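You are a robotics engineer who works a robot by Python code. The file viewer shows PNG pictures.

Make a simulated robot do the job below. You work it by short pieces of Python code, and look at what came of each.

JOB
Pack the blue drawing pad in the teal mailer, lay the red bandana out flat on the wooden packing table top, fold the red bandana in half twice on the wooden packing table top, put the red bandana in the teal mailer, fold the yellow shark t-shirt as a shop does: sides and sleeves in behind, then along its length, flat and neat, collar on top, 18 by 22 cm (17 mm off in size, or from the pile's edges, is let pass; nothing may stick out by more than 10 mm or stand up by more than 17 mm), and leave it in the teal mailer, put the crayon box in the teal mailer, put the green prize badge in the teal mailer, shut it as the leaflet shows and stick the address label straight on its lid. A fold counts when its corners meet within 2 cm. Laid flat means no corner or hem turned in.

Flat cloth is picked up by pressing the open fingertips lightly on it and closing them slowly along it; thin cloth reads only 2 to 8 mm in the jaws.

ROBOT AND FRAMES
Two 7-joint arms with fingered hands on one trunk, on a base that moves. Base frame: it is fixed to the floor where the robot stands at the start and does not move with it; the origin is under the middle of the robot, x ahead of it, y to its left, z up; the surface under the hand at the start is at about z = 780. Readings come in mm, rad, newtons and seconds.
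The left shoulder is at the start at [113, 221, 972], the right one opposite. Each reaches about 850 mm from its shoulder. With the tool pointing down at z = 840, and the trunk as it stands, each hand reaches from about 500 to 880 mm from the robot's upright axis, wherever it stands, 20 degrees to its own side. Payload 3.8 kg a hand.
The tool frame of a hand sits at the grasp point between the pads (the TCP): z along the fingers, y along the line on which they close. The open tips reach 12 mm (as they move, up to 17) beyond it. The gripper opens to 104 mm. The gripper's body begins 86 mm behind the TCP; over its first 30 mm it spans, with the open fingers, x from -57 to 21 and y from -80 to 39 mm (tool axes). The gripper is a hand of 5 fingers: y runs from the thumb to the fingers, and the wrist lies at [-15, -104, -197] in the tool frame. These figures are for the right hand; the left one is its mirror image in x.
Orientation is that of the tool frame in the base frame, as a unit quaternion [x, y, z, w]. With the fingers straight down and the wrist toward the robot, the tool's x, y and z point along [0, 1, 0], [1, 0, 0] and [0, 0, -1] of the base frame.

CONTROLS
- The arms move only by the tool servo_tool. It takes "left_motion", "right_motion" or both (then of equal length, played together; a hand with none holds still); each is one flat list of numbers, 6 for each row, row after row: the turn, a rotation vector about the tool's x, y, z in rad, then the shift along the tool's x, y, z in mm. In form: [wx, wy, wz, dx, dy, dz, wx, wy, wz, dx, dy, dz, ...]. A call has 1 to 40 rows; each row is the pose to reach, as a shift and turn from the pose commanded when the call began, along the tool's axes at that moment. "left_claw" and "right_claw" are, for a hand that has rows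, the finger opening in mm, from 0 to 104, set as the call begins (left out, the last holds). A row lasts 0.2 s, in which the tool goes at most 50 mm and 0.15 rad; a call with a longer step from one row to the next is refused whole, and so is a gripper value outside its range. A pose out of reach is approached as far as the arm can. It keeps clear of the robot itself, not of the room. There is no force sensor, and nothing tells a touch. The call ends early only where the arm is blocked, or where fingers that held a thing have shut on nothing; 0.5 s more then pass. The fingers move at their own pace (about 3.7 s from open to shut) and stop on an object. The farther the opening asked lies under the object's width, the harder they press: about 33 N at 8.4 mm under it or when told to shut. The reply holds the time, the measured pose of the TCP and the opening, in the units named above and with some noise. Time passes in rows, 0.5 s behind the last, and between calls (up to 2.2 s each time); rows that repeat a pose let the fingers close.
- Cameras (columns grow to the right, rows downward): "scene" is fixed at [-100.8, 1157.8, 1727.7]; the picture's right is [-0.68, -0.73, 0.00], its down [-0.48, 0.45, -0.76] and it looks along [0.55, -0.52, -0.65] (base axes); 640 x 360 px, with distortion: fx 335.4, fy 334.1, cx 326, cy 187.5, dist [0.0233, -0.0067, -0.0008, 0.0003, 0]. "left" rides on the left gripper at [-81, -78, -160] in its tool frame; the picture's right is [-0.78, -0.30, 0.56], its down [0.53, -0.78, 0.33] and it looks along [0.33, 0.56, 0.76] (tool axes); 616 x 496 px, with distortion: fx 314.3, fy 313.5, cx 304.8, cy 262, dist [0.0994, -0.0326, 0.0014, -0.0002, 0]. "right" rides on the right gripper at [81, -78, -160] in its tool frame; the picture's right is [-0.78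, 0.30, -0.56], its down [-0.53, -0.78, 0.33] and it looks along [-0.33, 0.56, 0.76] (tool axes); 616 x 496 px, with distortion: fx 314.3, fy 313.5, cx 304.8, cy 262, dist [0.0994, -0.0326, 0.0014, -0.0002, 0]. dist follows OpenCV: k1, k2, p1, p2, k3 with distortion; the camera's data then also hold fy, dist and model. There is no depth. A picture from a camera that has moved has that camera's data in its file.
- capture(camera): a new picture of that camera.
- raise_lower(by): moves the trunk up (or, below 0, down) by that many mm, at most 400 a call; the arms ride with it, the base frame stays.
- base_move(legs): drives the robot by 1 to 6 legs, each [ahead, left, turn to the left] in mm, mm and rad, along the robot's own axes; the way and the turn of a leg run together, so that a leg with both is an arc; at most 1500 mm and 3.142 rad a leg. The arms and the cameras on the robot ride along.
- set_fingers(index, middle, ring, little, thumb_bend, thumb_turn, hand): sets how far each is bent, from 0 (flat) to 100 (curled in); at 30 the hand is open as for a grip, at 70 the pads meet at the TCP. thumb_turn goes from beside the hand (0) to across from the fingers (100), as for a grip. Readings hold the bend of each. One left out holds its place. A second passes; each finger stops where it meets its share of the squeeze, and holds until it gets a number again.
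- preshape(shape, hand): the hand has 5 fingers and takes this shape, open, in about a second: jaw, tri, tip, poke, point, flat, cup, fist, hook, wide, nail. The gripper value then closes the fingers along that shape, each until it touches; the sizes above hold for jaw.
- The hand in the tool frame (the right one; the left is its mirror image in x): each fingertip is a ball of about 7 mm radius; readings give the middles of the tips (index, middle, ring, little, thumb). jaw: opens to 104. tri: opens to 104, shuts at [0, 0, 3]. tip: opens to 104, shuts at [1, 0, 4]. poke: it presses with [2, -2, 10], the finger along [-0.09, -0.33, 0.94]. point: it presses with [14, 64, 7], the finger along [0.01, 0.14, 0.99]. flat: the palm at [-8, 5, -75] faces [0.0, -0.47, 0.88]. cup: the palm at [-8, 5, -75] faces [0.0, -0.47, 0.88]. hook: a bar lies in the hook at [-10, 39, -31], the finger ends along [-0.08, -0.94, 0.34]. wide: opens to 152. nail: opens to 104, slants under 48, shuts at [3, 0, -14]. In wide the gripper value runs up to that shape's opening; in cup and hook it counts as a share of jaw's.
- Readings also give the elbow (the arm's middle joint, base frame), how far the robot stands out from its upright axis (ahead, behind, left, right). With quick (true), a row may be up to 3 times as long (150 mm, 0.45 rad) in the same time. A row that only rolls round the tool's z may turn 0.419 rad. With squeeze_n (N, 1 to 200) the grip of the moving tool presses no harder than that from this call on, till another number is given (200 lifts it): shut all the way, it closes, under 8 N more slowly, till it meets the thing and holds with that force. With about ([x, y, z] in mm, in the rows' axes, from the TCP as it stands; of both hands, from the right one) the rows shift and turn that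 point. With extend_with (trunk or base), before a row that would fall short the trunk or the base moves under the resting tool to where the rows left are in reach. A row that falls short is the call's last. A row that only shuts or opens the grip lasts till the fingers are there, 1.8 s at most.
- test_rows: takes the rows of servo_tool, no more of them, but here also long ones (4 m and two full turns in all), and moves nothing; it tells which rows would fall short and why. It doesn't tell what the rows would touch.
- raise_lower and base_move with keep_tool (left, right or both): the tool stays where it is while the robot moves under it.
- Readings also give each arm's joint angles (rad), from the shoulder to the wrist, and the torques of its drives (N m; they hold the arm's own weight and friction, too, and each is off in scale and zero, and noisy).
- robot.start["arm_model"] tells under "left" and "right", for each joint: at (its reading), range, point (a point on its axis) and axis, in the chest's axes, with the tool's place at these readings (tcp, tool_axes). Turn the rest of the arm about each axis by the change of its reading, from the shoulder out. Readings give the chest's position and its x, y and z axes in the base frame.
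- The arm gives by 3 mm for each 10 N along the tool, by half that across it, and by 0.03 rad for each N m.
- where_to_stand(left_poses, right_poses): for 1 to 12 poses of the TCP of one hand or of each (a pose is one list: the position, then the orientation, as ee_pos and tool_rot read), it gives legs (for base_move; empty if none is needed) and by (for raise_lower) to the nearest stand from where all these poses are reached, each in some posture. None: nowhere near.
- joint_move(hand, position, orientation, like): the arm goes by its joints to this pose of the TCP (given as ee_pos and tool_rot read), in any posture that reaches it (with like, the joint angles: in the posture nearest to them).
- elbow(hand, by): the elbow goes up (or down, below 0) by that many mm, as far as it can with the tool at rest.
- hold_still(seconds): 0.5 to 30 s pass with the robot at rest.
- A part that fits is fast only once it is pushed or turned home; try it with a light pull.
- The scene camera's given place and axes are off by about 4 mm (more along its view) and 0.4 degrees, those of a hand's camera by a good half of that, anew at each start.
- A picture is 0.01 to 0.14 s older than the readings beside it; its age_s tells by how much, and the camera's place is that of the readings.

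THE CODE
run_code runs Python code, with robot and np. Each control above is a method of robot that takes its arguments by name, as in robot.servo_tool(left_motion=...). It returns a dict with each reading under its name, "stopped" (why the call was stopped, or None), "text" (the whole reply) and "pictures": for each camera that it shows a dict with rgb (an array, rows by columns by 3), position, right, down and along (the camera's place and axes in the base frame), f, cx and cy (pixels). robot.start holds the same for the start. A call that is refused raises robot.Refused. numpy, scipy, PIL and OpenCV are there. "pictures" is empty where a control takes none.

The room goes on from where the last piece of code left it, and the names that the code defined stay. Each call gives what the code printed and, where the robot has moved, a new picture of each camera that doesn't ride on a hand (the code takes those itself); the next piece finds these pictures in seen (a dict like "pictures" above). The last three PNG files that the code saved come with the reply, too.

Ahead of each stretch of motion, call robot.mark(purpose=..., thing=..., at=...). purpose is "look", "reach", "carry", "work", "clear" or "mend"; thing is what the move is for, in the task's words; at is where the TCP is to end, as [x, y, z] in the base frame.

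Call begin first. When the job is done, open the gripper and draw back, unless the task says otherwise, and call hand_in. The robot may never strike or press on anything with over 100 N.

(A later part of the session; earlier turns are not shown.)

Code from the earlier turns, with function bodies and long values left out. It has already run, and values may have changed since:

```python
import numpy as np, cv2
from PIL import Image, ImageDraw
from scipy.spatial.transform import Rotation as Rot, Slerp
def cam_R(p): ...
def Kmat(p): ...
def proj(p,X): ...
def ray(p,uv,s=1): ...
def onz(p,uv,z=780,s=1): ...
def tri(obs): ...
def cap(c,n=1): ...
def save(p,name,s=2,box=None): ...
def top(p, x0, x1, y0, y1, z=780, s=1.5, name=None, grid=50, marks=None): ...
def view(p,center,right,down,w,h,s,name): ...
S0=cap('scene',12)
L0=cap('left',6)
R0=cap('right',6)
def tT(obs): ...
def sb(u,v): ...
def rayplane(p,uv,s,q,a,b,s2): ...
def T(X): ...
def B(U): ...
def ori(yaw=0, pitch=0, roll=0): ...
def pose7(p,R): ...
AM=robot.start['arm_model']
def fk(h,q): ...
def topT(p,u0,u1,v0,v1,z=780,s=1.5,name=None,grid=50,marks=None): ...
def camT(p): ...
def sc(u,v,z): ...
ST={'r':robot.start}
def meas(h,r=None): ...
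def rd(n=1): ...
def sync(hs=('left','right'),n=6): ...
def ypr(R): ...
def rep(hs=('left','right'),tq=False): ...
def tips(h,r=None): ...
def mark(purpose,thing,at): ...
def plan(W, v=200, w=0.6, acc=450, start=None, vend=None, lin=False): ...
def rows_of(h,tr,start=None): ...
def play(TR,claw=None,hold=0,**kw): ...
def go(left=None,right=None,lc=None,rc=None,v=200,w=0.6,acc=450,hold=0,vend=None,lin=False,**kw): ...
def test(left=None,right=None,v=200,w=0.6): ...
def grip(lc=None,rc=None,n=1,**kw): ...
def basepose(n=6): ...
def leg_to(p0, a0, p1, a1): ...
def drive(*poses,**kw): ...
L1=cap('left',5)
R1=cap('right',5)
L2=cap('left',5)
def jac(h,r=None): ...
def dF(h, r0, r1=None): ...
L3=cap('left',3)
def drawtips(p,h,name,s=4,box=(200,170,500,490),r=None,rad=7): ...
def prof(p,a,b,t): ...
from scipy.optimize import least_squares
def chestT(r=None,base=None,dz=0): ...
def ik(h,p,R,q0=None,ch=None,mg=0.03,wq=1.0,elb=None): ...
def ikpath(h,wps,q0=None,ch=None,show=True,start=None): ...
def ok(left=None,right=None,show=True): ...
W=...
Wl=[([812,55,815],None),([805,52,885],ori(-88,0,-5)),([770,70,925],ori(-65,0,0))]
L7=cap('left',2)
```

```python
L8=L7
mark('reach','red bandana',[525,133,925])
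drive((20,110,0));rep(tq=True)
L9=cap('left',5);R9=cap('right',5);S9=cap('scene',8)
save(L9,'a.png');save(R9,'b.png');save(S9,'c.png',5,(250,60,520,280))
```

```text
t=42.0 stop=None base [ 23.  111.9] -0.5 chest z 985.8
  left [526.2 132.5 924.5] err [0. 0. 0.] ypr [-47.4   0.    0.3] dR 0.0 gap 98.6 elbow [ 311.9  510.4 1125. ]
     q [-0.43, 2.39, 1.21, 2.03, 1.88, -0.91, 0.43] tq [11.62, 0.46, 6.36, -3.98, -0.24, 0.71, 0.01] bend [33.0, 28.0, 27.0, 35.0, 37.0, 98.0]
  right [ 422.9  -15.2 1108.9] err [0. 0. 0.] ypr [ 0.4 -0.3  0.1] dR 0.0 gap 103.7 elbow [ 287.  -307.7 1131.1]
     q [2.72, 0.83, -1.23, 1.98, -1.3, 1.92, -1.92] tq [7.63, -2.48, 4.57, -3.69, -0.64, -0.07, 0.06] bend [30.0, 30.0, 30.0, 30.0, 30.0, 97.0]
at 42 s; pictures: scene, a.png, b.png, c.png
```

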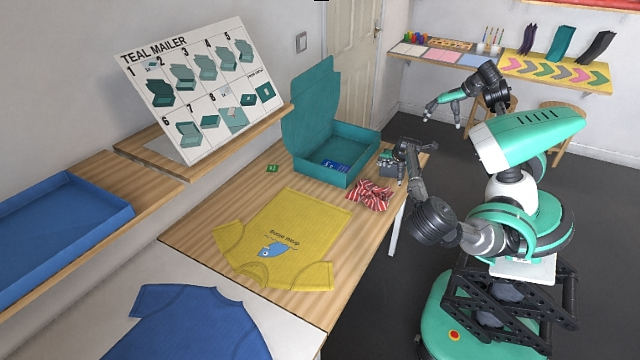

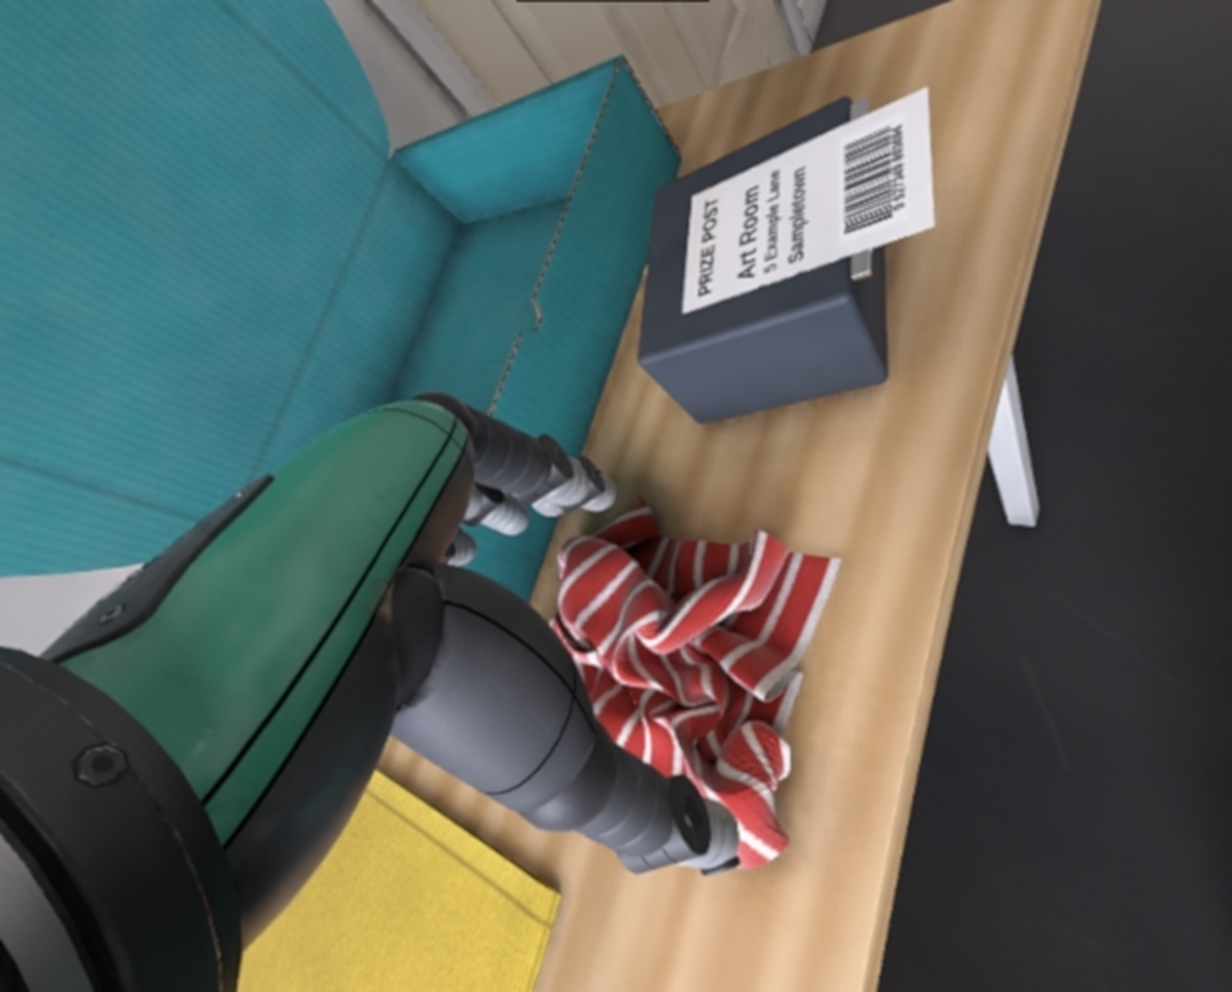

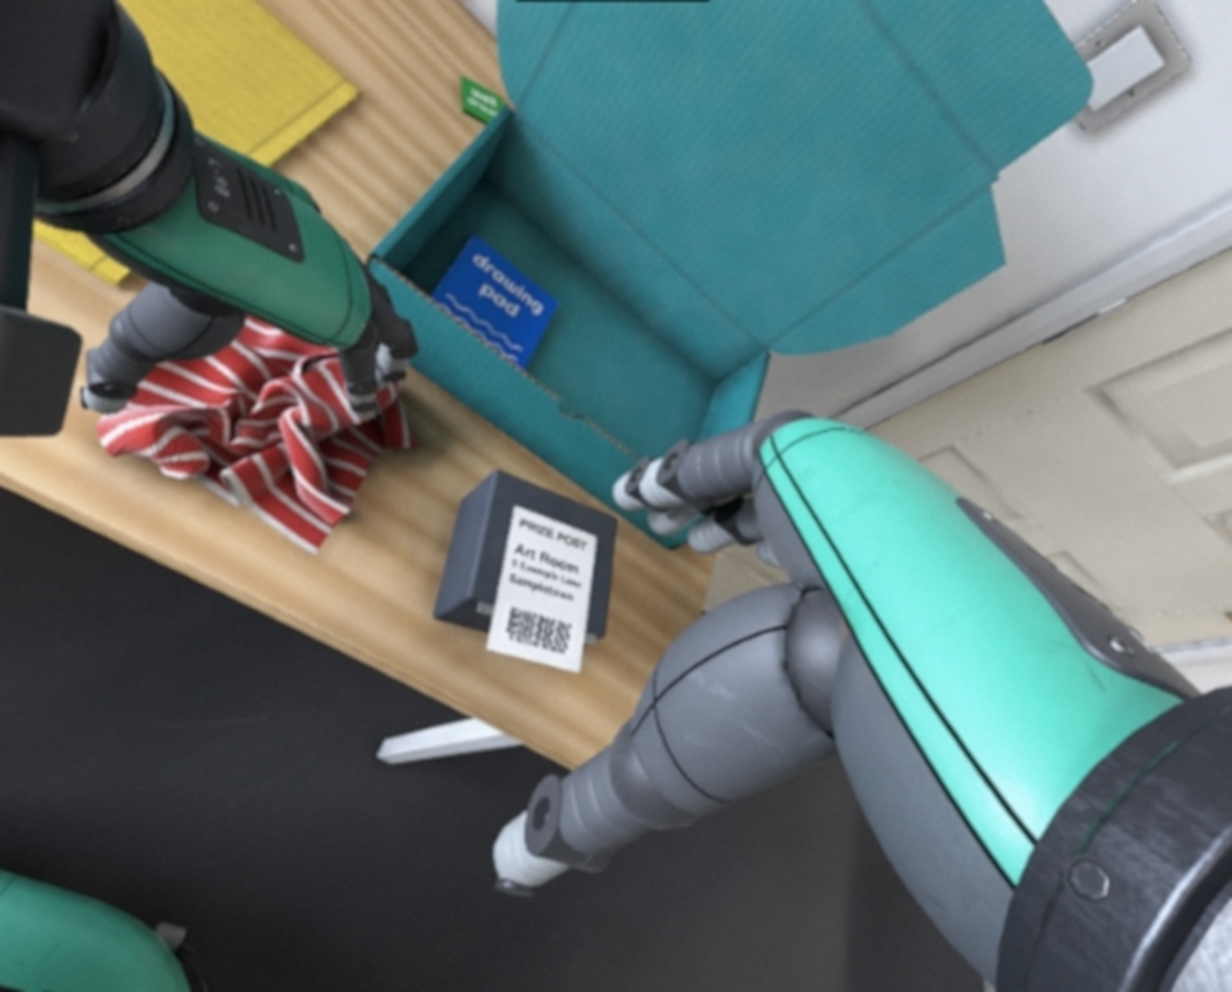

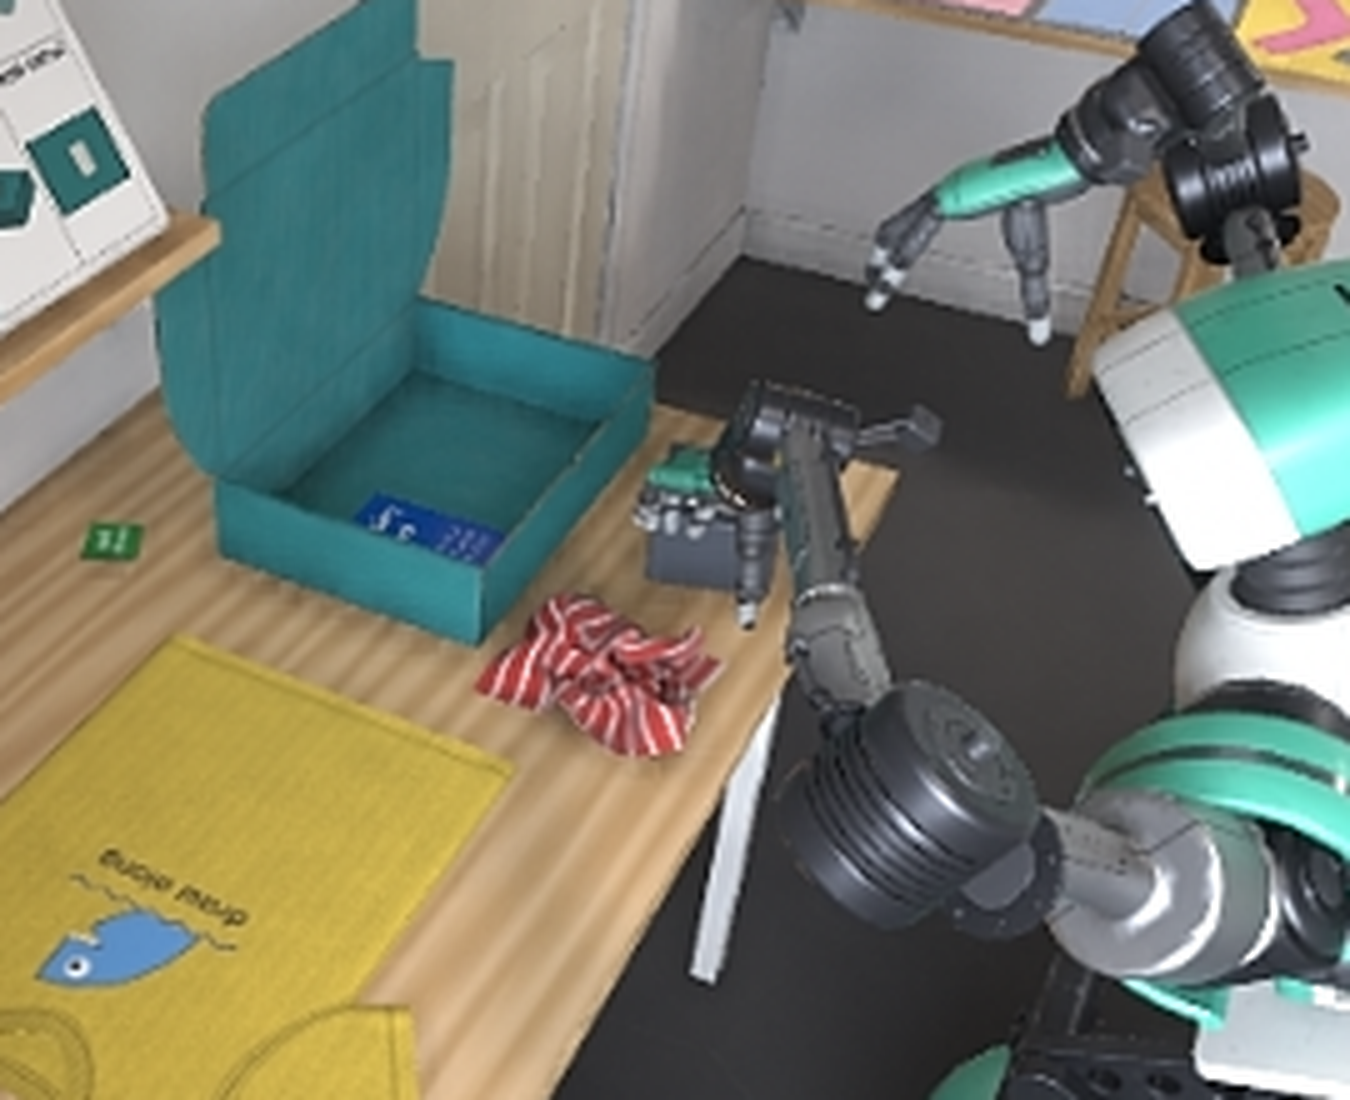

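```python
V={'L0':L0,'L1':L1,'L2':L2,'L3':L3,'L8':L8,'L9':L9,'R0':R0,'R1':R1,'R9':R9,'S':S0}
def s9(u,v): return ((250*5+u)/5*2,(60*5+v)/5*2)
def s6(u,v): return ((220*6+u)/3,(40*6+v)/3)
OB={'labTL':{'R0':(324,524),'R9':(515,506),'L9':(683,312),'L8':(1118,153)},
'labTR':{'R0':(443,526),'R9':(597,533),'L9':(693,197)},
'labBL':{'R0':(330,710),'R9':(487,650),'L9':(934,226)},
'labBR':{'R0':(458,691),'R9':(580,671),'L9':(927,88)},
'C':{'L0':(1181,313),'R0':(78,654),'L9':(839,558),'R9':(316,552),'S':s9(722,662)},
'A':{'L0':(787,379),'S':s9(474,690)},
'Bc':{'L0':(996,216),'R0':(193,470),'L9':(641,496),'L8':(1109,626),'R9':(420,447)},
'hemN':{'L0':(795,489),'L9':(560,891),'R9':(121,286),'S':s9(513,768)},
'hemF':{'L0':(577,323),'L1':(953,238),'R1':(160,438),'R9':(359,93),'L2':(863,345),'L3':(807,298),'S':s9(175,635)},
'FRt':{'R0':(596,464),'R1':(787,851),'L8':(832,53),'L9':(623,55),'S':s9(653,362)},
'FLt':{'L0':(779,240),'R0':(3,240),'L8':(918,975),'R9':(369,262),'S':s9(483,570)},
'BLb':{'L2':(670,253),'L3':(614,209),'S':s9(220,553)},
'FLb':{'L0':(813,314),'R0':(20,327),'L8':(960,930),'S':s9(478,645)},
'BRfl':{'R0':(558,283),'L8':(535,336),'R9':(714,385),'R1':(698,572),'L9':(465,222)},
'pBL':{'L1':(693,272),'R1':(72,158),'L0':(449,326),'L2':(578,903),'L3':(487,922),'S':s6(95,873)},
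'pBR':{'L1':(779,176),'R1':(240,246),'L0':(505,263),'S':s6(193,797)},
'pFR':{'L1':(902,240),'R1':(154,390),'L0':(553,316),'L2':(808,419),'L3':(748,382),'S':s6(342,872)},
'pFL':{'L1':(793,346),'L0':(490,386),'L2':(1013,710),'L3':(958,705),'S':s6(243,948)},
'lidTR':{'R1':(1050,426),'R9':(998,175),'S':s6(682,183)},
'flapRt':{'R1':(1050,481),'R9':(1005,262),'S':s6(724,193)},
'tabBR':{'L2':(322,215),'L3':(280,189)},
}
Z={'C':781,'hemN':782,'hemF':782,'BLb':780,'FLb':780,'pBL':788,'pBR':788,'pFR':788,'pFL':788,'tabBR':780}
def adj(p,x):
    q=dict(p);M=cam_R(p);q['position']=p['position']+M.T@x[:3]
    M2=Rot.from_rotvec(x[3:6]/1000).as_matrix().T@M
    q['right'],q['down'],q['along']=M2;return q
names=list(OB);vn=list(V)
X0=np.array([tri([(V[k],uv,2) for k,uv in OB[n].items()])[0] if n!='tabBR' else onz(L2,(322,215),780,2) for n in names])
def unpack(x): return x[:18].reshape(3,6),x[18:18+6*len(vn)].reshape(-1,6),x[18+6*len(vn):].reshape(-1,3)
def res(x,show=False):
    m,w,X=unpack(x);o=[(m/np.array([3,3,3,5,5,5])).ravel(),(w/np.array([1.7,1.7,1.7,3.5,3.5,3.5])).ravel()]
    VV={k:adj(V[k],m['LRS'.index(k[0])]+w[i]) for i,k in enumerate(vn)}
    for n,Xi in zip(names,X):
        e=[proj(VV[k],Xi)-((np.array(uv)+.5)/2-.5) for k,uv in OB[n].items()]
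        o.append(np.ravel(e)/0.7)
        if n in Z:o.append([(Xi[2]-Z[n])/1.0])
        if show: print(n,T(Xi),np.linalg.norm(e,axis=1))
    return np.nan_to_num(np.concatenate(o))
sol=least_squares(res,np.r_[np.zeros(18+6*len(vn)),X0.ravel()],loss='soft_l1')
res(sol.x,True);m,w,X=unpack(sol.x);print(m);print(dict(zip(vn,w)))
```

```text
labTL [631.2 -58.2 824.4] [18.4  9.1  0.3 85.5]
labTR [ 626.5 -109.1  853.6] [0.2 0.9 0.7]
labBL [495.5 -63.6 853.3] [0.4 1.1 0.4]
labBR [ 515.5 -138.5  851.6] [0.3 0.3 0.1]
C [523.2  62.3 780.4] [1.4 0.9 0.5 0.6 0.4]
A [690.6 202.4 785.5] [0.1 0.4]
Bc [651.2  42.5 782.3] [1.2 0.4 0.7 0.3 1.7]
hemN [623.3 264.1 781.7] [0.6 0.3 2.5 0.4]
hemF [950.7 263.6 782. ] [1.3 0.9 1.1 0.4 0.2 1.1 0.6]
FRt [ 712.4 -224.3  864. ] [1.8 1.4 1.6 0.1 0.5]
FLt [711.7 149.2 868.6] [0.7 4.2 0.8 4.  0.4]
BLb [976.6 149.7 780.1] [0.4 0.3 0.5]
FLb [715.1 149.6 781.5] [0.9 0.7 0.5 0.6]
BRfl [ 966.2 -213.   785.6] [4.2 1.2 0.6 1.3 0.9]
pBL [1135.4  364.2  788.2] [0.7 0.5 0.6 0.3 0.7 0.4]
pBR [1125.6  261.5  787.6] [0.3 0.3 1.  0.5]
pFR [979.3 276.7 787.8] [0.8 0.8 0.5 0.3 0.3 0.1]
pFL [989.8 380.  788.2] [0.6 0.8 0.4 0.6 0.6]
lidTR [ 973.3 -214.5 1122.7] [0.1 0.1 0.1]
flapRt [ 973.1 -288.8 1088.2] [0.2 0.2 0.2]
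tabBR [1184.5 -264.4  780. ] [0.2 0.2]
[[-2.1  2.1 -1.9 -0.5 -3.7  3.6]
 [-1.1  0.7  1.3 -6.   1.4 -0.3]
 [-0.3 -0.5 -0.2 -0.1  0.1 -0.5]]
{'L0': array([ 0.4,  0.9, -0.2, -1.4,  0.8,  0.3]), 'L1': array([ 0.6,  0.5,  0.2, -0.1,  1.4,  2.9]), 'L2': array([-0.1,  0.1, -0.7,  0.9, -0.2,  0.1]), 'L3': array([-0.5,  0. , -0.4, -2. , -0.1, -0.3]), 'L8': array([-0.1, -0.2,  1.6,  1.8, -0.8,  0.7]), 'L9': array([-1.1, -0.6, -0.7,  0.4, -3.5, -1.8]), 'R0': array([-0.3, -0.6,  0.5, -0.7, -0.9, -0.5]), 'R1': array([-0.4,  0.9,  0.5, -0.7,  1. , -2.3]), 'R9': array([ 0.3, -0. , -0.6, -0.4,  0.6,  3.1]), 'S': array([-0.1, -0.2, -0.1, -0.1,  0. , -0.2])}
at 42 s; pictures: none, as the robot has not moved
```

```python
X0[0]=B([606,-34,853])
sol=least_squares(res,np.r_[np.zeros(18+6*len(vn)),X0.ravel()],loss='soft_l1')
m,w,X=unpack(sol.x);print(m,T(X[0]))
MOUNT={'left':m[0].copy(),'right':m[1].copy(),'scene':m[2].copy()}
cap0=cap
def cap(c,n=1): return adj(cap0(c,n),MOUNT[c])
L9c=adj(L9,m[0]);R9c=adj(R9,m[1]);S9c=adj(S9,m[2]);L8c=adj(L8,m[0]);L0c=adj(L0,m[0]);R0c=adj(R0,m[1])
ims=[topT(p,480,730,0,250,z=785,s=2.6,name='t.png',grid=20) is None or np.array(Image.open('t.png')) for p in [L0c,L9c,R9c,R0c]]
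Image.fromarray(np.vstack([np.hstack(ims[:2]),np.hstack(ims[2:])])).save('a.png')
save(L9,'b.png',6,(260,235,430,445))
drawtips(L9c,'left','c.png')
```

```text
[[-2.1  2.1 -1.9 -0.5 -3.7  3.6]
 [-1.1  0.7  1.3 -6.   1.4 -0.3]
 [-0.3 -0.5 -0.2 -0.1  0.1 -0.5]] [631.2 -58.2 824.4]
at 42 s; pictures: a.png, b.png, c.png
```

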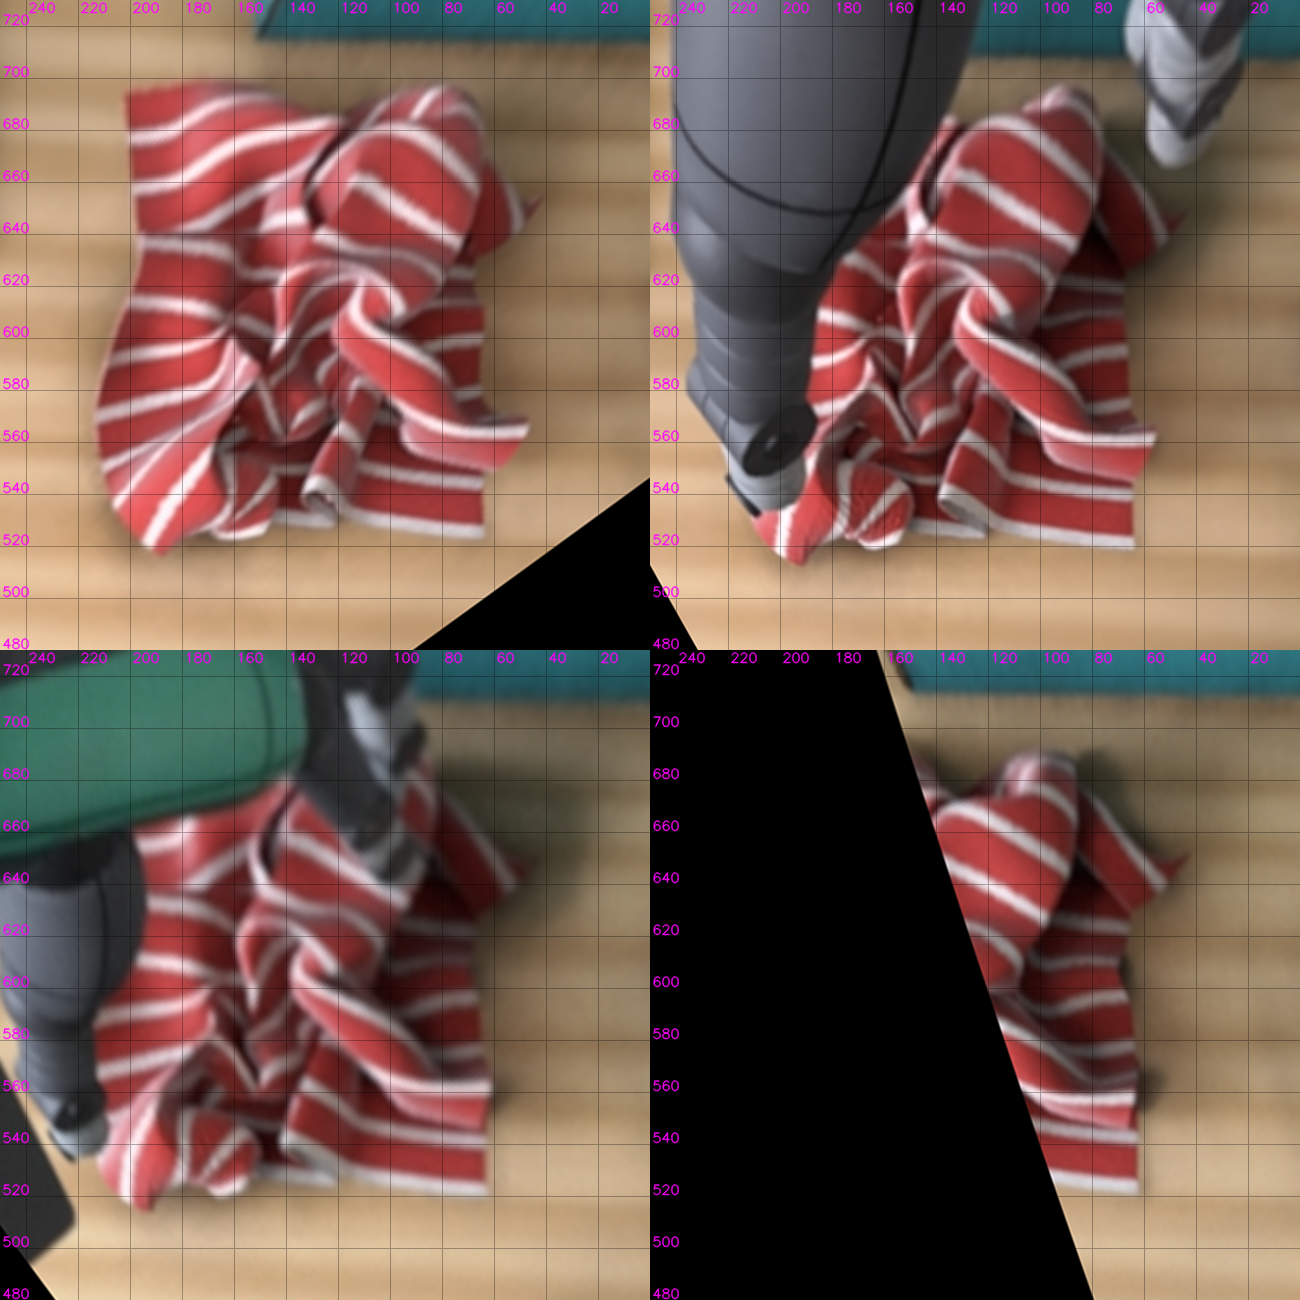

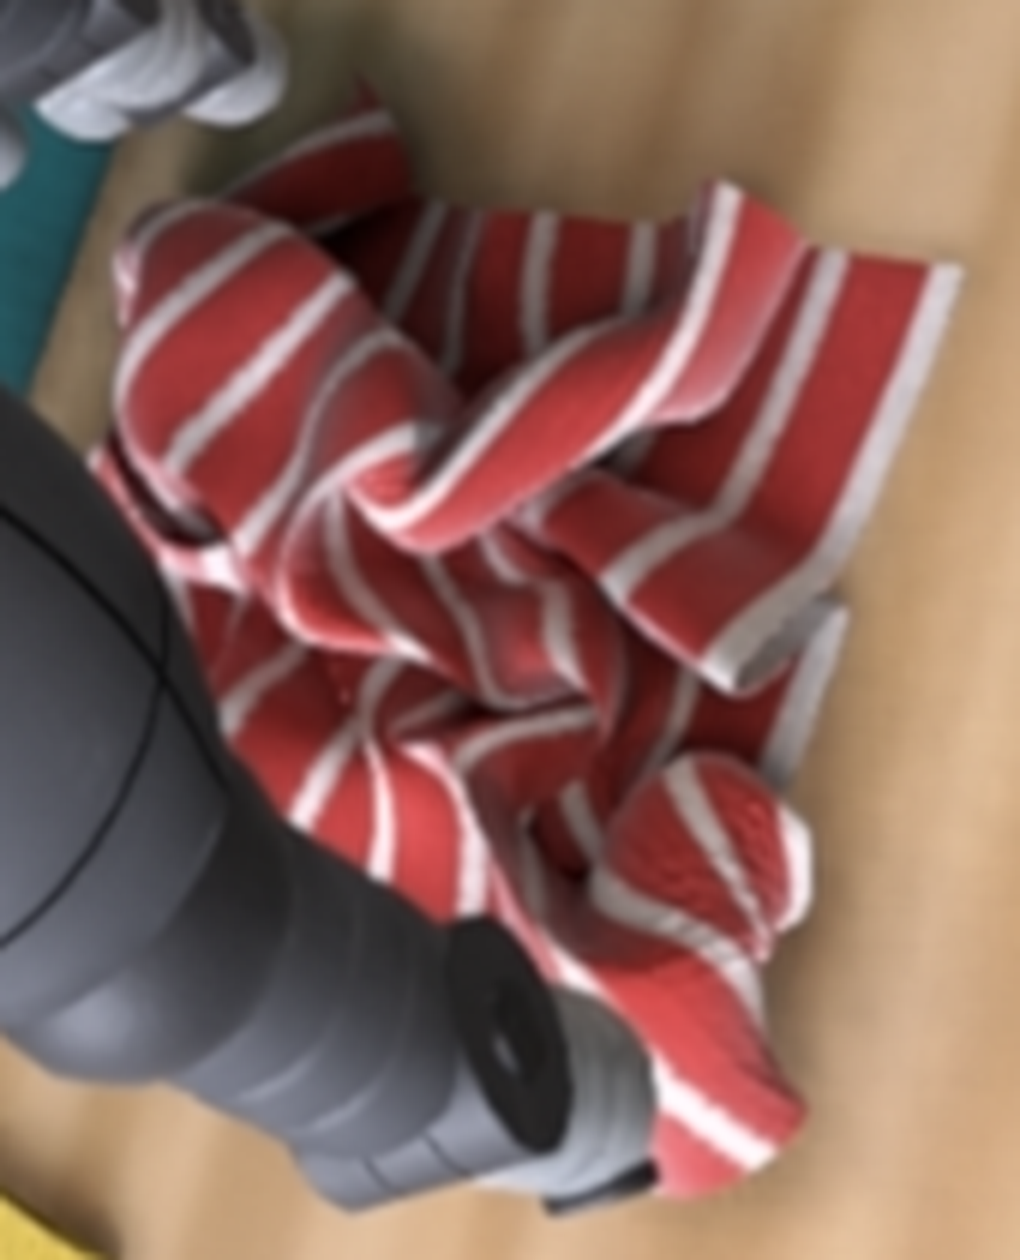

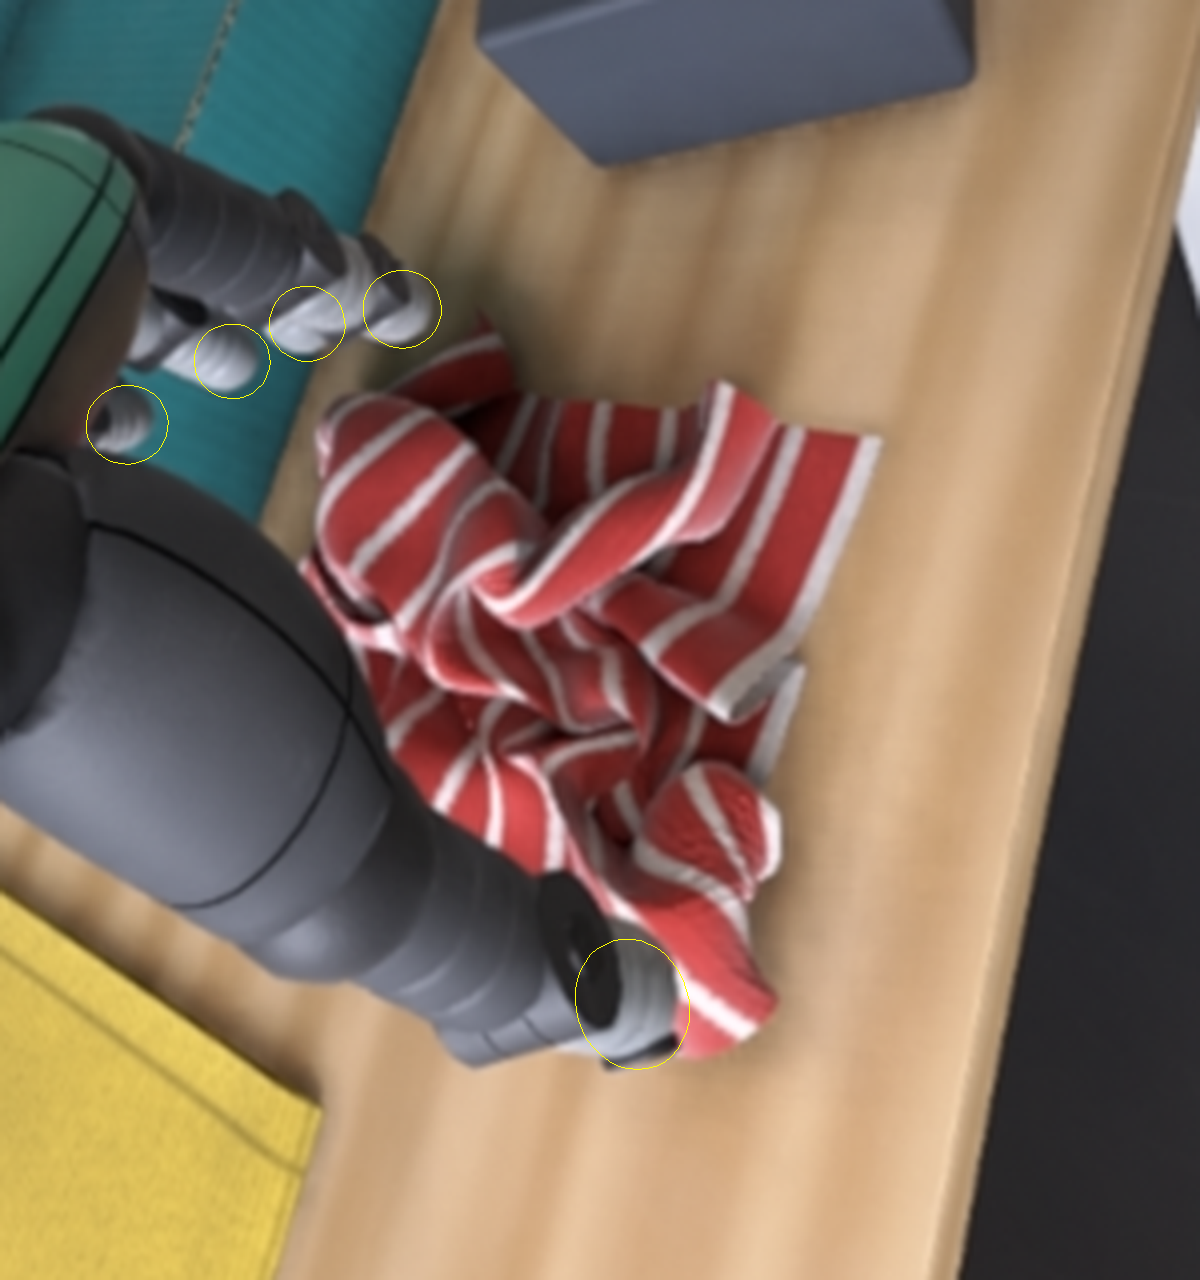

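```python
OB['labTR']['L8']=OB['labTL'].pop('L8')
sol=least_squares(res,np.r_[np.zeros(18+6*len(vn)),X0.ravel()],loss='soft_l1')
m,w,X=unpack(sol.x);print(m,T(X[:4]))
MOUNT={'left':m[0].copy(),'right':m[1].copy(),'scene':m[2].copy()}
rng=np.random.default_rng(0)
def sols(h,p,R,ch=None,n=40):
    rg=np.array(AM[h]['range']);out=[]
    for i in range(n):
        q,e,E=ik(h,p,R,rng.uniform(rg[:,0],rg[:,1]),ch,mg=0.05,wq=0.05)
        if e<1: out.append((min(np.minimum(q-rg[:,0],rg[:,1]-q)[[0,1,2,4,5,6]]),q,E))
    out.sort(key=lambda x:-x[0]);return out
for o in sols('left',[685,195,830],ori(0))[:14]: print('%.2f'%o[0],np.round(o[1],2).tolist(),o[2])
print()
for o in sols('right',[648,50,830],ori(0))[:8]: print('%.2f'%o[0],np.round(o[1],2).tolist(),o[2])
```

```text
[[-2.3  1.7 -2.  -1.6 -3.3  2.9]
 [-2.6  0.8  1.8 -5.7  2.8  0.5]
 [-0.3 -0.5 -0.1 -0.2  0.  -0.8]] [[ 604.1  -33.9  856.9]
 [ 625.2 -107.9  854.9]
 [ 494.9  -62.3  855.1]
 [ 514.8 -136.5  853.6]]
0.76 [2.17, 0.62, -1.69, 1.66, -1.97, 1.25, -2.01] [ 387.3  476.8 1023.9]
0.74 [2.23, 0.61, -1.76, 1.66, 1.21, -1.21, 1.15] [ 385.3  474.9 1036.8]
0.64 [2.0, 0.62, -1.48, 1.66, 1.06, -1.36, 1.07] [392.1 477.  987.2]
0.63 [1.98, 0.62, -1.46, 1.66, -2.09, 1.37, -2.07] [392.3 476.9 984.1]
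0.57 [1.88, 0.61, -1.34, 1.66, 0.98, -1.44, 1.03] [394.3 473.7 962.7]
0.56 [1.86, 0.6, -1.31, 1.66, -2.17, 1.45, -2.12] [394.6 472.9 957.8]
0.56 [1.86, 0.6, -1.31, 1.66, -2.18, 1.45, -2.12] [394.6 472.8 957.2]
0.48 [1.75, 0.57, -1.16, 1.66, -2.26, 1.52, -2.18] [395.8 465.4 931.5]
0.40 [1.62, 0.51, -0.99, 1.66, 0.76, -1.61, 0.89] [396.  451.4 900.3]
0.35 [1.54, 0.46, -0.89, 1.66, 0.68, -1.66, 0.83] [395.2 439.2 880.4]
0.33 [1.51, 0.43, -0.84, 1.66, -2.5, 1.68, -2.34] [394.5 433.6 872.5]
0.24 [1.37, 0.3, -0.65, 1.66, 0.45, -1.76, 0.66] [389.9 400.  837.6]
0.19 [2.69, 0.39, -2.37, 1.66, 1.61, -0.8, 1.22] [ 357.4  422.3 1143.7]
0.18 [1.27, 0.14, -0.47, 1.66, 0.24, -1.82, 0.49] [381.7 357.3 810.1]

0.64 [2.1, 0.62, -1.59, 1.79, -2.04, 1.37, -1.92] [ 390.4 -256.  1009.9]
0.54 [2.42, 0.56, -1.97, 1.79, -1.84, 1.14, -1.82] [ 375.8 -243.  1082.1]
0.52 [1.92, 0.61, -1.39, 1.79, 1.0, -1.48, 1.16] [ 394.7 -253.4  971. ]
0.50 [2.47, 0.54, -2.02, 1.79, 1.34, -1.1, 1.33] [ 372.8 -238.9 1092.6]
0.43 [1.77, 0.57, -1.21, 1.79, 0.89, -1.58, 1.09] [ 396.6 -245.4  936.4]
0.39 [2.58, 0.49, -2.15, 1.79, -1.73, 1.0, -1.79] [ 364.7 -226.  1118.3]
0.35 [1.64, 0.52, -1.06, 1.79, 0.79, -1.66, 1.02] [ 396.6 -233.6  905.9]
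0.34 [1.64, 0.52, -1.05, 1.79, 0.78, -1.66, 1.01] [ 396.5 -233.   904.7]
at 42 s; pictures: none, as the robot has not moved
```

```python
def jpath(h,q1,q0=None,n=9):
    c,C=chestT();q0=np.array(ST['r'][h+'_joint angles'] if q0 is None else q0)
    for t in np.linspace(0,1,n):
        p,R,pts,_=fk(h,q0+(np.array(q1)-q0)*t);print('  tcp',c+C@p,'z',np.round((C@R)[:,2],2).tolist(),'wrist',c+C@pts[5],'elbow',c+C@pts[3])
print(ok(left=[([685,195,830],ori(0))]));ikpath('left',[([685,195,830],ori(0))])
qa,e,E=ik('left',[600,240,930],ori(0),[2.23,0.61,-1.76,1.66,1.21,-1.21,1.15]);print(np.round(qa,2).tolist(),e,E)
jpath('left',qa)
```

```text
True
left worst 0.0 q [-0.88, 2.54, 1.34, 1.66, 1.24, -1.19, 1.16] elbow [ 384.   473.6 1044.2] min elbow z 1044
[2.42, 0.86, -1.64, 1.95, 1.39, -1.43, 1.11] 0.00227600777520672 [ 328.7  532.5 1067.4]
  tcp [526.2 132.4 924.2] z [0.0, 0.0, -1.0] wrist [ 466.2  218.9 1121.5] elbow [ 313.   510.4 1124.4]
  tcp [575.2 274.2 960.7] z [0.07, 0.04, -1.0] wrist [ 472.2  323.7 1153. ] elbow [ 238.1  554.4 1133.5]
  tcp [577.9 391.5 980.2] z [0.11, -0.04, -0.99] wrist [ 455.3  424.6 1164.3] elbow [ 176.8  589.8 1104.4]
  tcp [568.2 455.4 967.2] z [0.12, -0.2, -0.97] wrist [ 439.7  495.6 1145.8] elbow [ 147.   613.4 1051.1]
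  tcp [571.2 456.2 938.8] z [0.1, -0.36, -0.93] wrist [ 446.   519.2 1113.1] elbow [156.4 623.  995.6]
  tcp [585.6 405.1 919.2] z [0.04, -0.45, -0.89] wrist [ 472.7  491.2 1092. ] elbow [198.7 618.  960.6]
  tcp [596.4 330.  915.7] z [-0.04, -0.43, -0.9] wrist [ 499.3  422.2 1094.8] elbow [256.1 599.5 961.2]
  tcp [597.6 265.2 920.2] z [-0.07, -0.27, -0.96] wrist [ 506.9  334.4 1112.5] elbow [ 306.1  570.  1000. ]
  tcp [600. 240. 930.] z [-0.0, -0.0, -1.0] wrist [ 495.5  254.9 1127.2] elbow [ 328.7  532.5 1067.4]
at 42 s; pictures: scene
```

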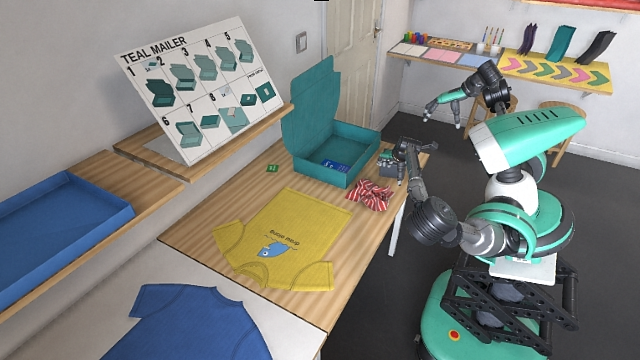

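```python
Wl=[([620,180,880],ori(-30)),([678,187,815],ori(-20))]
Wr=[([520,0,1010],ori(5)),([610,25,900],ori(10))]
if ok(left=Wl,right=Wr):
    mark('reach','red bandana',Wl[-1][0])
    go(left=Wl,right=Wr,lc=36,rc=36,v=140,squeeze_n=25,hold=0)
rep(tq=True);print(ST['r']['left_shape'],ST['r']['left_fingertips'],ST['r']['right_fingertips'])
La=cap('left',4);Ra=cap('right',4);drawtips(La,'left','a.png');save(Ra,'b.png')
```

```text
t=45.1 stop=None base [ 23. 112.] -0.5 chest z 985.8
  left [677.2 186.7 814.7] err [-0.8 -0.3 -0.3] ypr [-20.2  -0.2  -0.2] dR 0.4 gap 35.8 elbow [ 370.3  479.1 1074. ]
     q [-0.72, 2.52, 1.09, 1.68, 1.48, -0.84, 0.79] tq [16.13, -0.54, 7.14, -2.4, -0.51, 0.62, 0.02] bend [56.0, 56.0, 56.0, 56.0, 56.0, 100.0]
  right [609.7  24.8 900.5] err [-0.3 -0.2  0.5] ypr [9.8 0.1 0.1] dR 0.2 gap 34.9 elbow [ 356.4 -294.4 1040.9]
     q [2.25, 0.78, -1.54, 1.92, -1.82, 1.36, -2.13] tq [13.16, -0.08, 8.33, -1.09, -0.65, -0.27, 0.09] bend [56.0, 56.0, 56.0, 56.0, 57.0, 100.0]
wide [[-5.6, 24.5, 4.1], [10.7, 25.9, 4.5], [28.3, 26.2, -0.1], [41.6, 28.0, -12.7], [-0.1, -25.8, 3.3]] [[6.4, 25.0, 3.7], [-10.6, 24.5, 4.3], [-27.0, 25.4, 0.1], [-44.0, 28.1, -13.0], [-0.7, -25.9, 3.5]]
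at 45 s; pictures: scene, a.png, b.png
```

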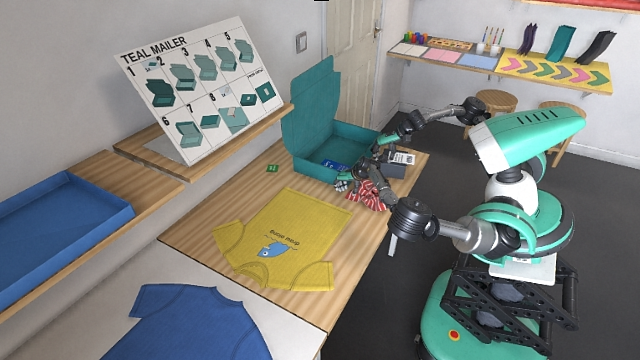

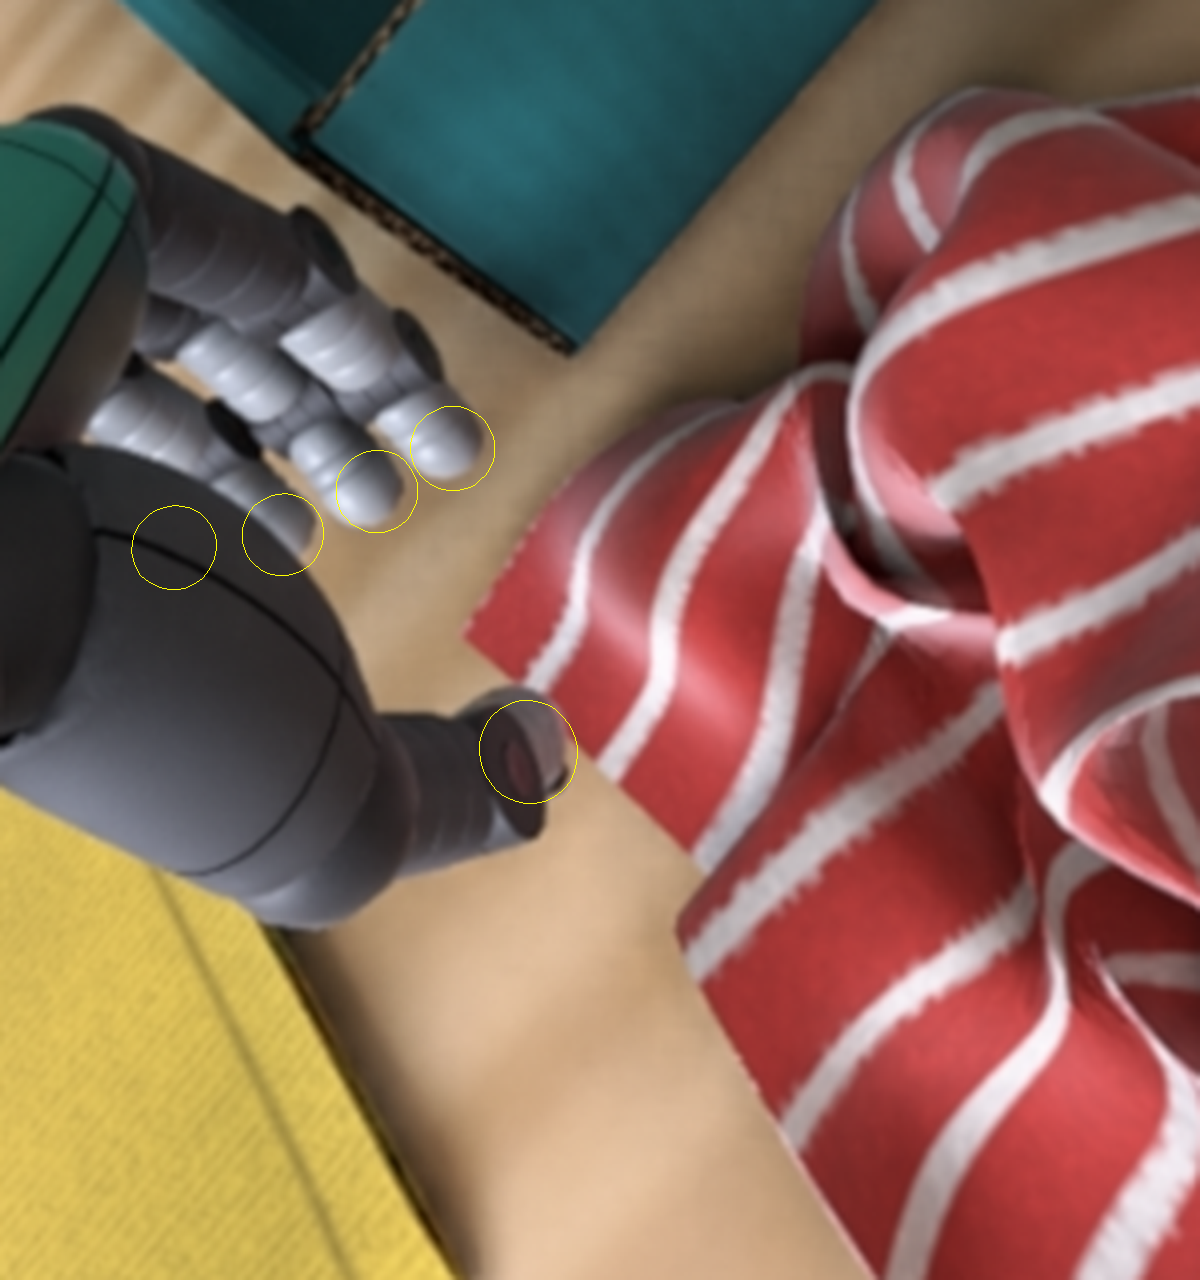

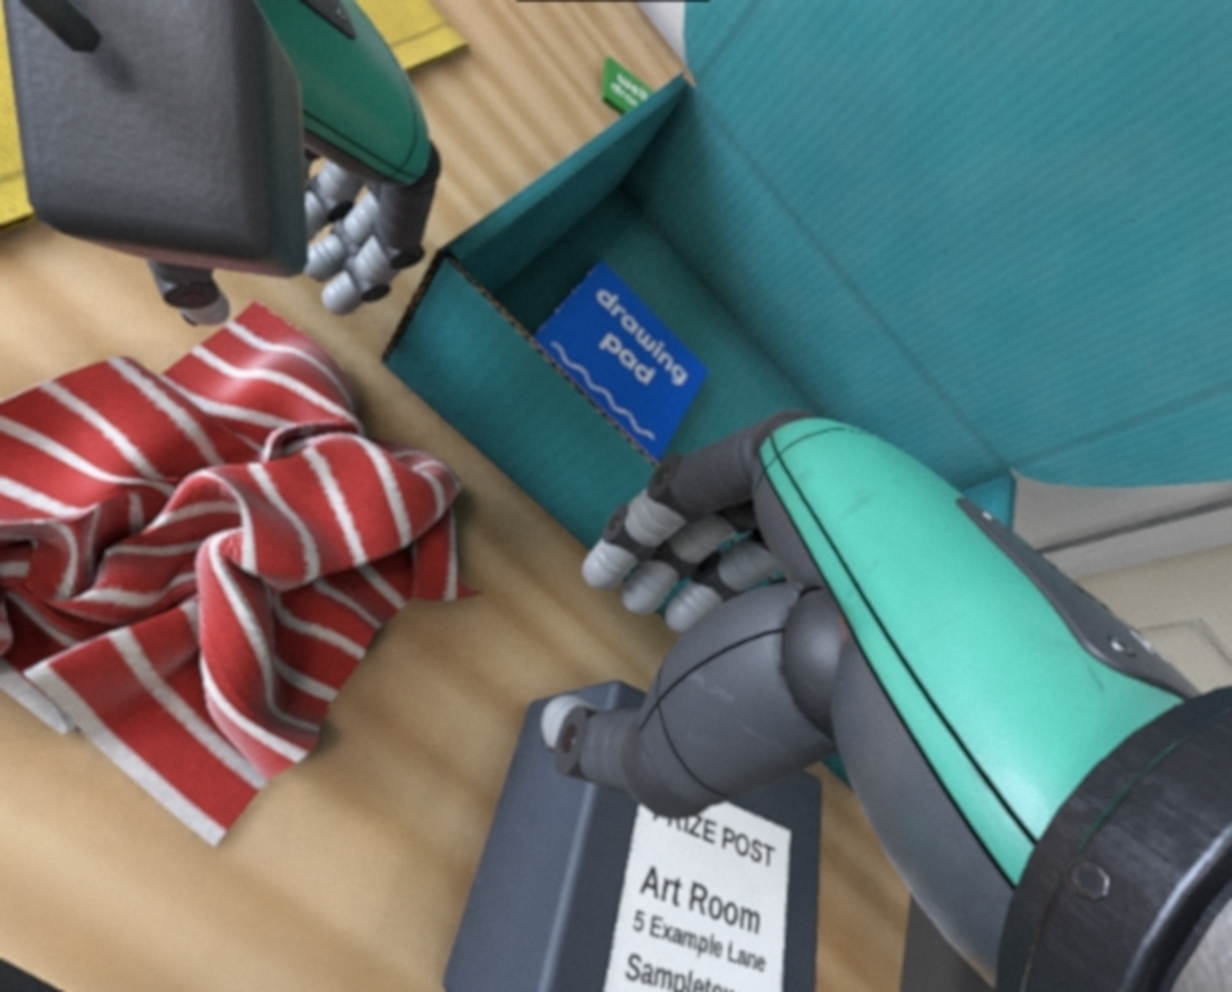

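```python
A,e=tT([(La,(800+466,680+636),4),(Ra,(253,301),2),(L0c,(787,379),2)]);print(A,e)
print('B',tT([(Ra,(485,593),2),(L9c,(641,496),2),(L8c,(1109,626),2)]))
r0=ST['r']
g=np.array([A[0]-14,A[1]-14,789.5])
mark('reach','red bandana',g)
go(left=[(g,None)],v=50)
rep(['left'],True);print(tips('left'),dF('left',r0))
Lb=cap('left',2);save(Lb,'a.png',4,(200,200,450,420))
```

```text
[692.7 200.7 782.6] [2.6, 1.0, 2.0]
B (array([651.1,  42. , 781.6]), [3.8, 2.4, 1.6])
t=46.4 stop=None base [ 23.1 112. ] -0.5 chest z 985.8
  left [678.1 186.6 789.2] err [-0.6 -0.1 -0.3] ypr [-20.2  -0.2  -0.2] dR 0.4 gap 35.8 elbow [ 373.8  476.9 1066. ]
     q [-0.76, 2.53, 1.06, 1.68, 1.43, -0.8, 0.83] tq [15.22, 0.2, 6.95, -2.76, -0.36, 0.64, -0.01] bend [56.0, 56.0, 56.0, 56.0, 56.0, 100.0]
[[699.2 172.8 785. ]
 [706.1 187.6 784.5]
 [712.5 204.1 789.1]
 [718.8 216.  801.6]
 [653.9 195.4 786. ]] [-2.6  1.9  2.5]
at 46 s; pictures: scene, a.png
```

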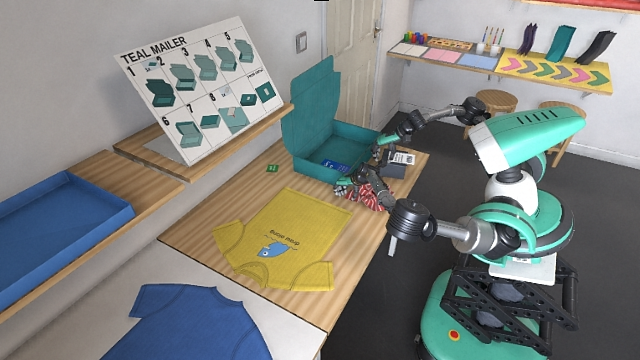

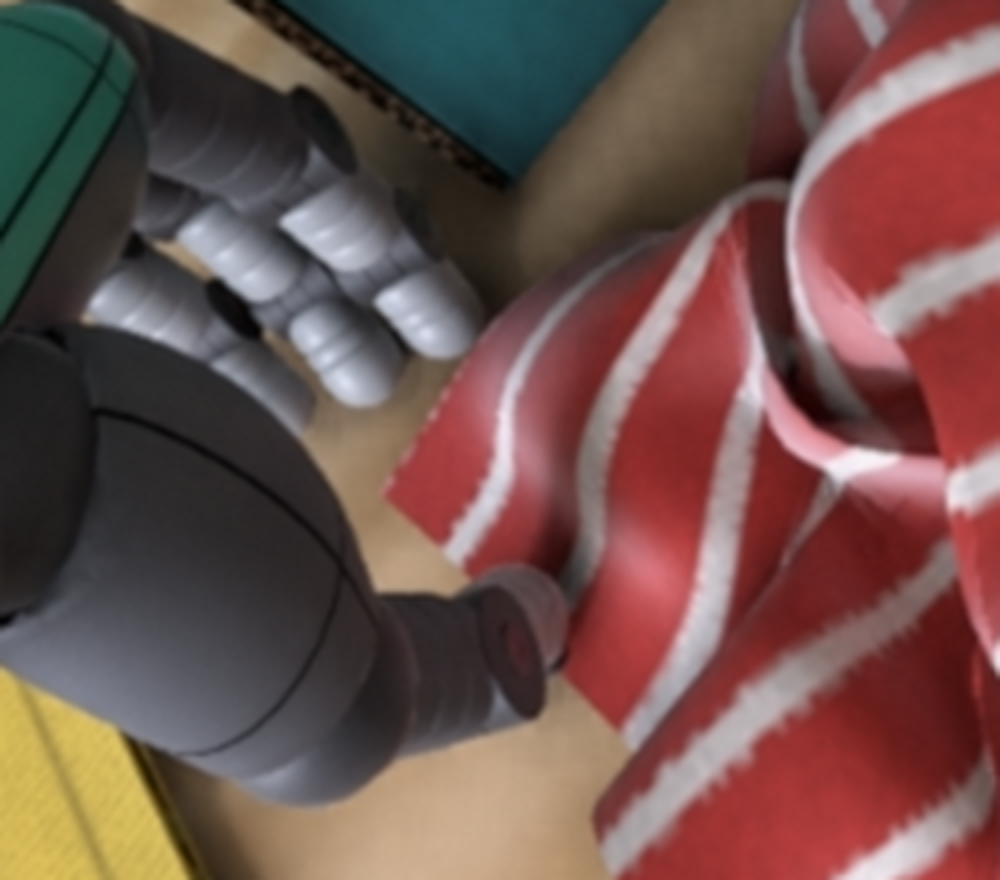

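```python
go(left=[(g-[0,0,2],None)],lc=0,hold=7)
rep(['left'],True);print(tips('left'),dF('left',r0))
Lb=cap('left',2);save(Lb,'a.png',4,(200,200,450,420));Rb=cap('right',2);save(Rb,'b.png',4,(0,80,280,350))
```

```text
t=49.1 stop=None base [ 23. 112.] -0.5 chest z 985.9
  left [678.3 186.3 788.2] err [-0.4 -0.3  0.7] ypr [-20.3  -0.1  -0.2] dR 0.4 gap 0.0 elbow [ 374.7  476.7 1065.9]
     q [-0.76, 2.53, 1.06, 1.68, 1.43, -0.79, 0.83] tq [13.28, -0.1, 5.35, -1.91, -0.28, 0.41, 0.03] bend [69.0, 72.0, 72.0, 72.0, 71.0, 100.0]
[[677.8 178.8 784.5]
 [680.7 197.1 784.8]
 [686.6 212.4 787. ]
 [695.2 225.2 800.3]
 [677.8 187.6 787.1]] [-1.4  0.9  5.5]
at 49 s; pictures: scene, a.png, b.png
```

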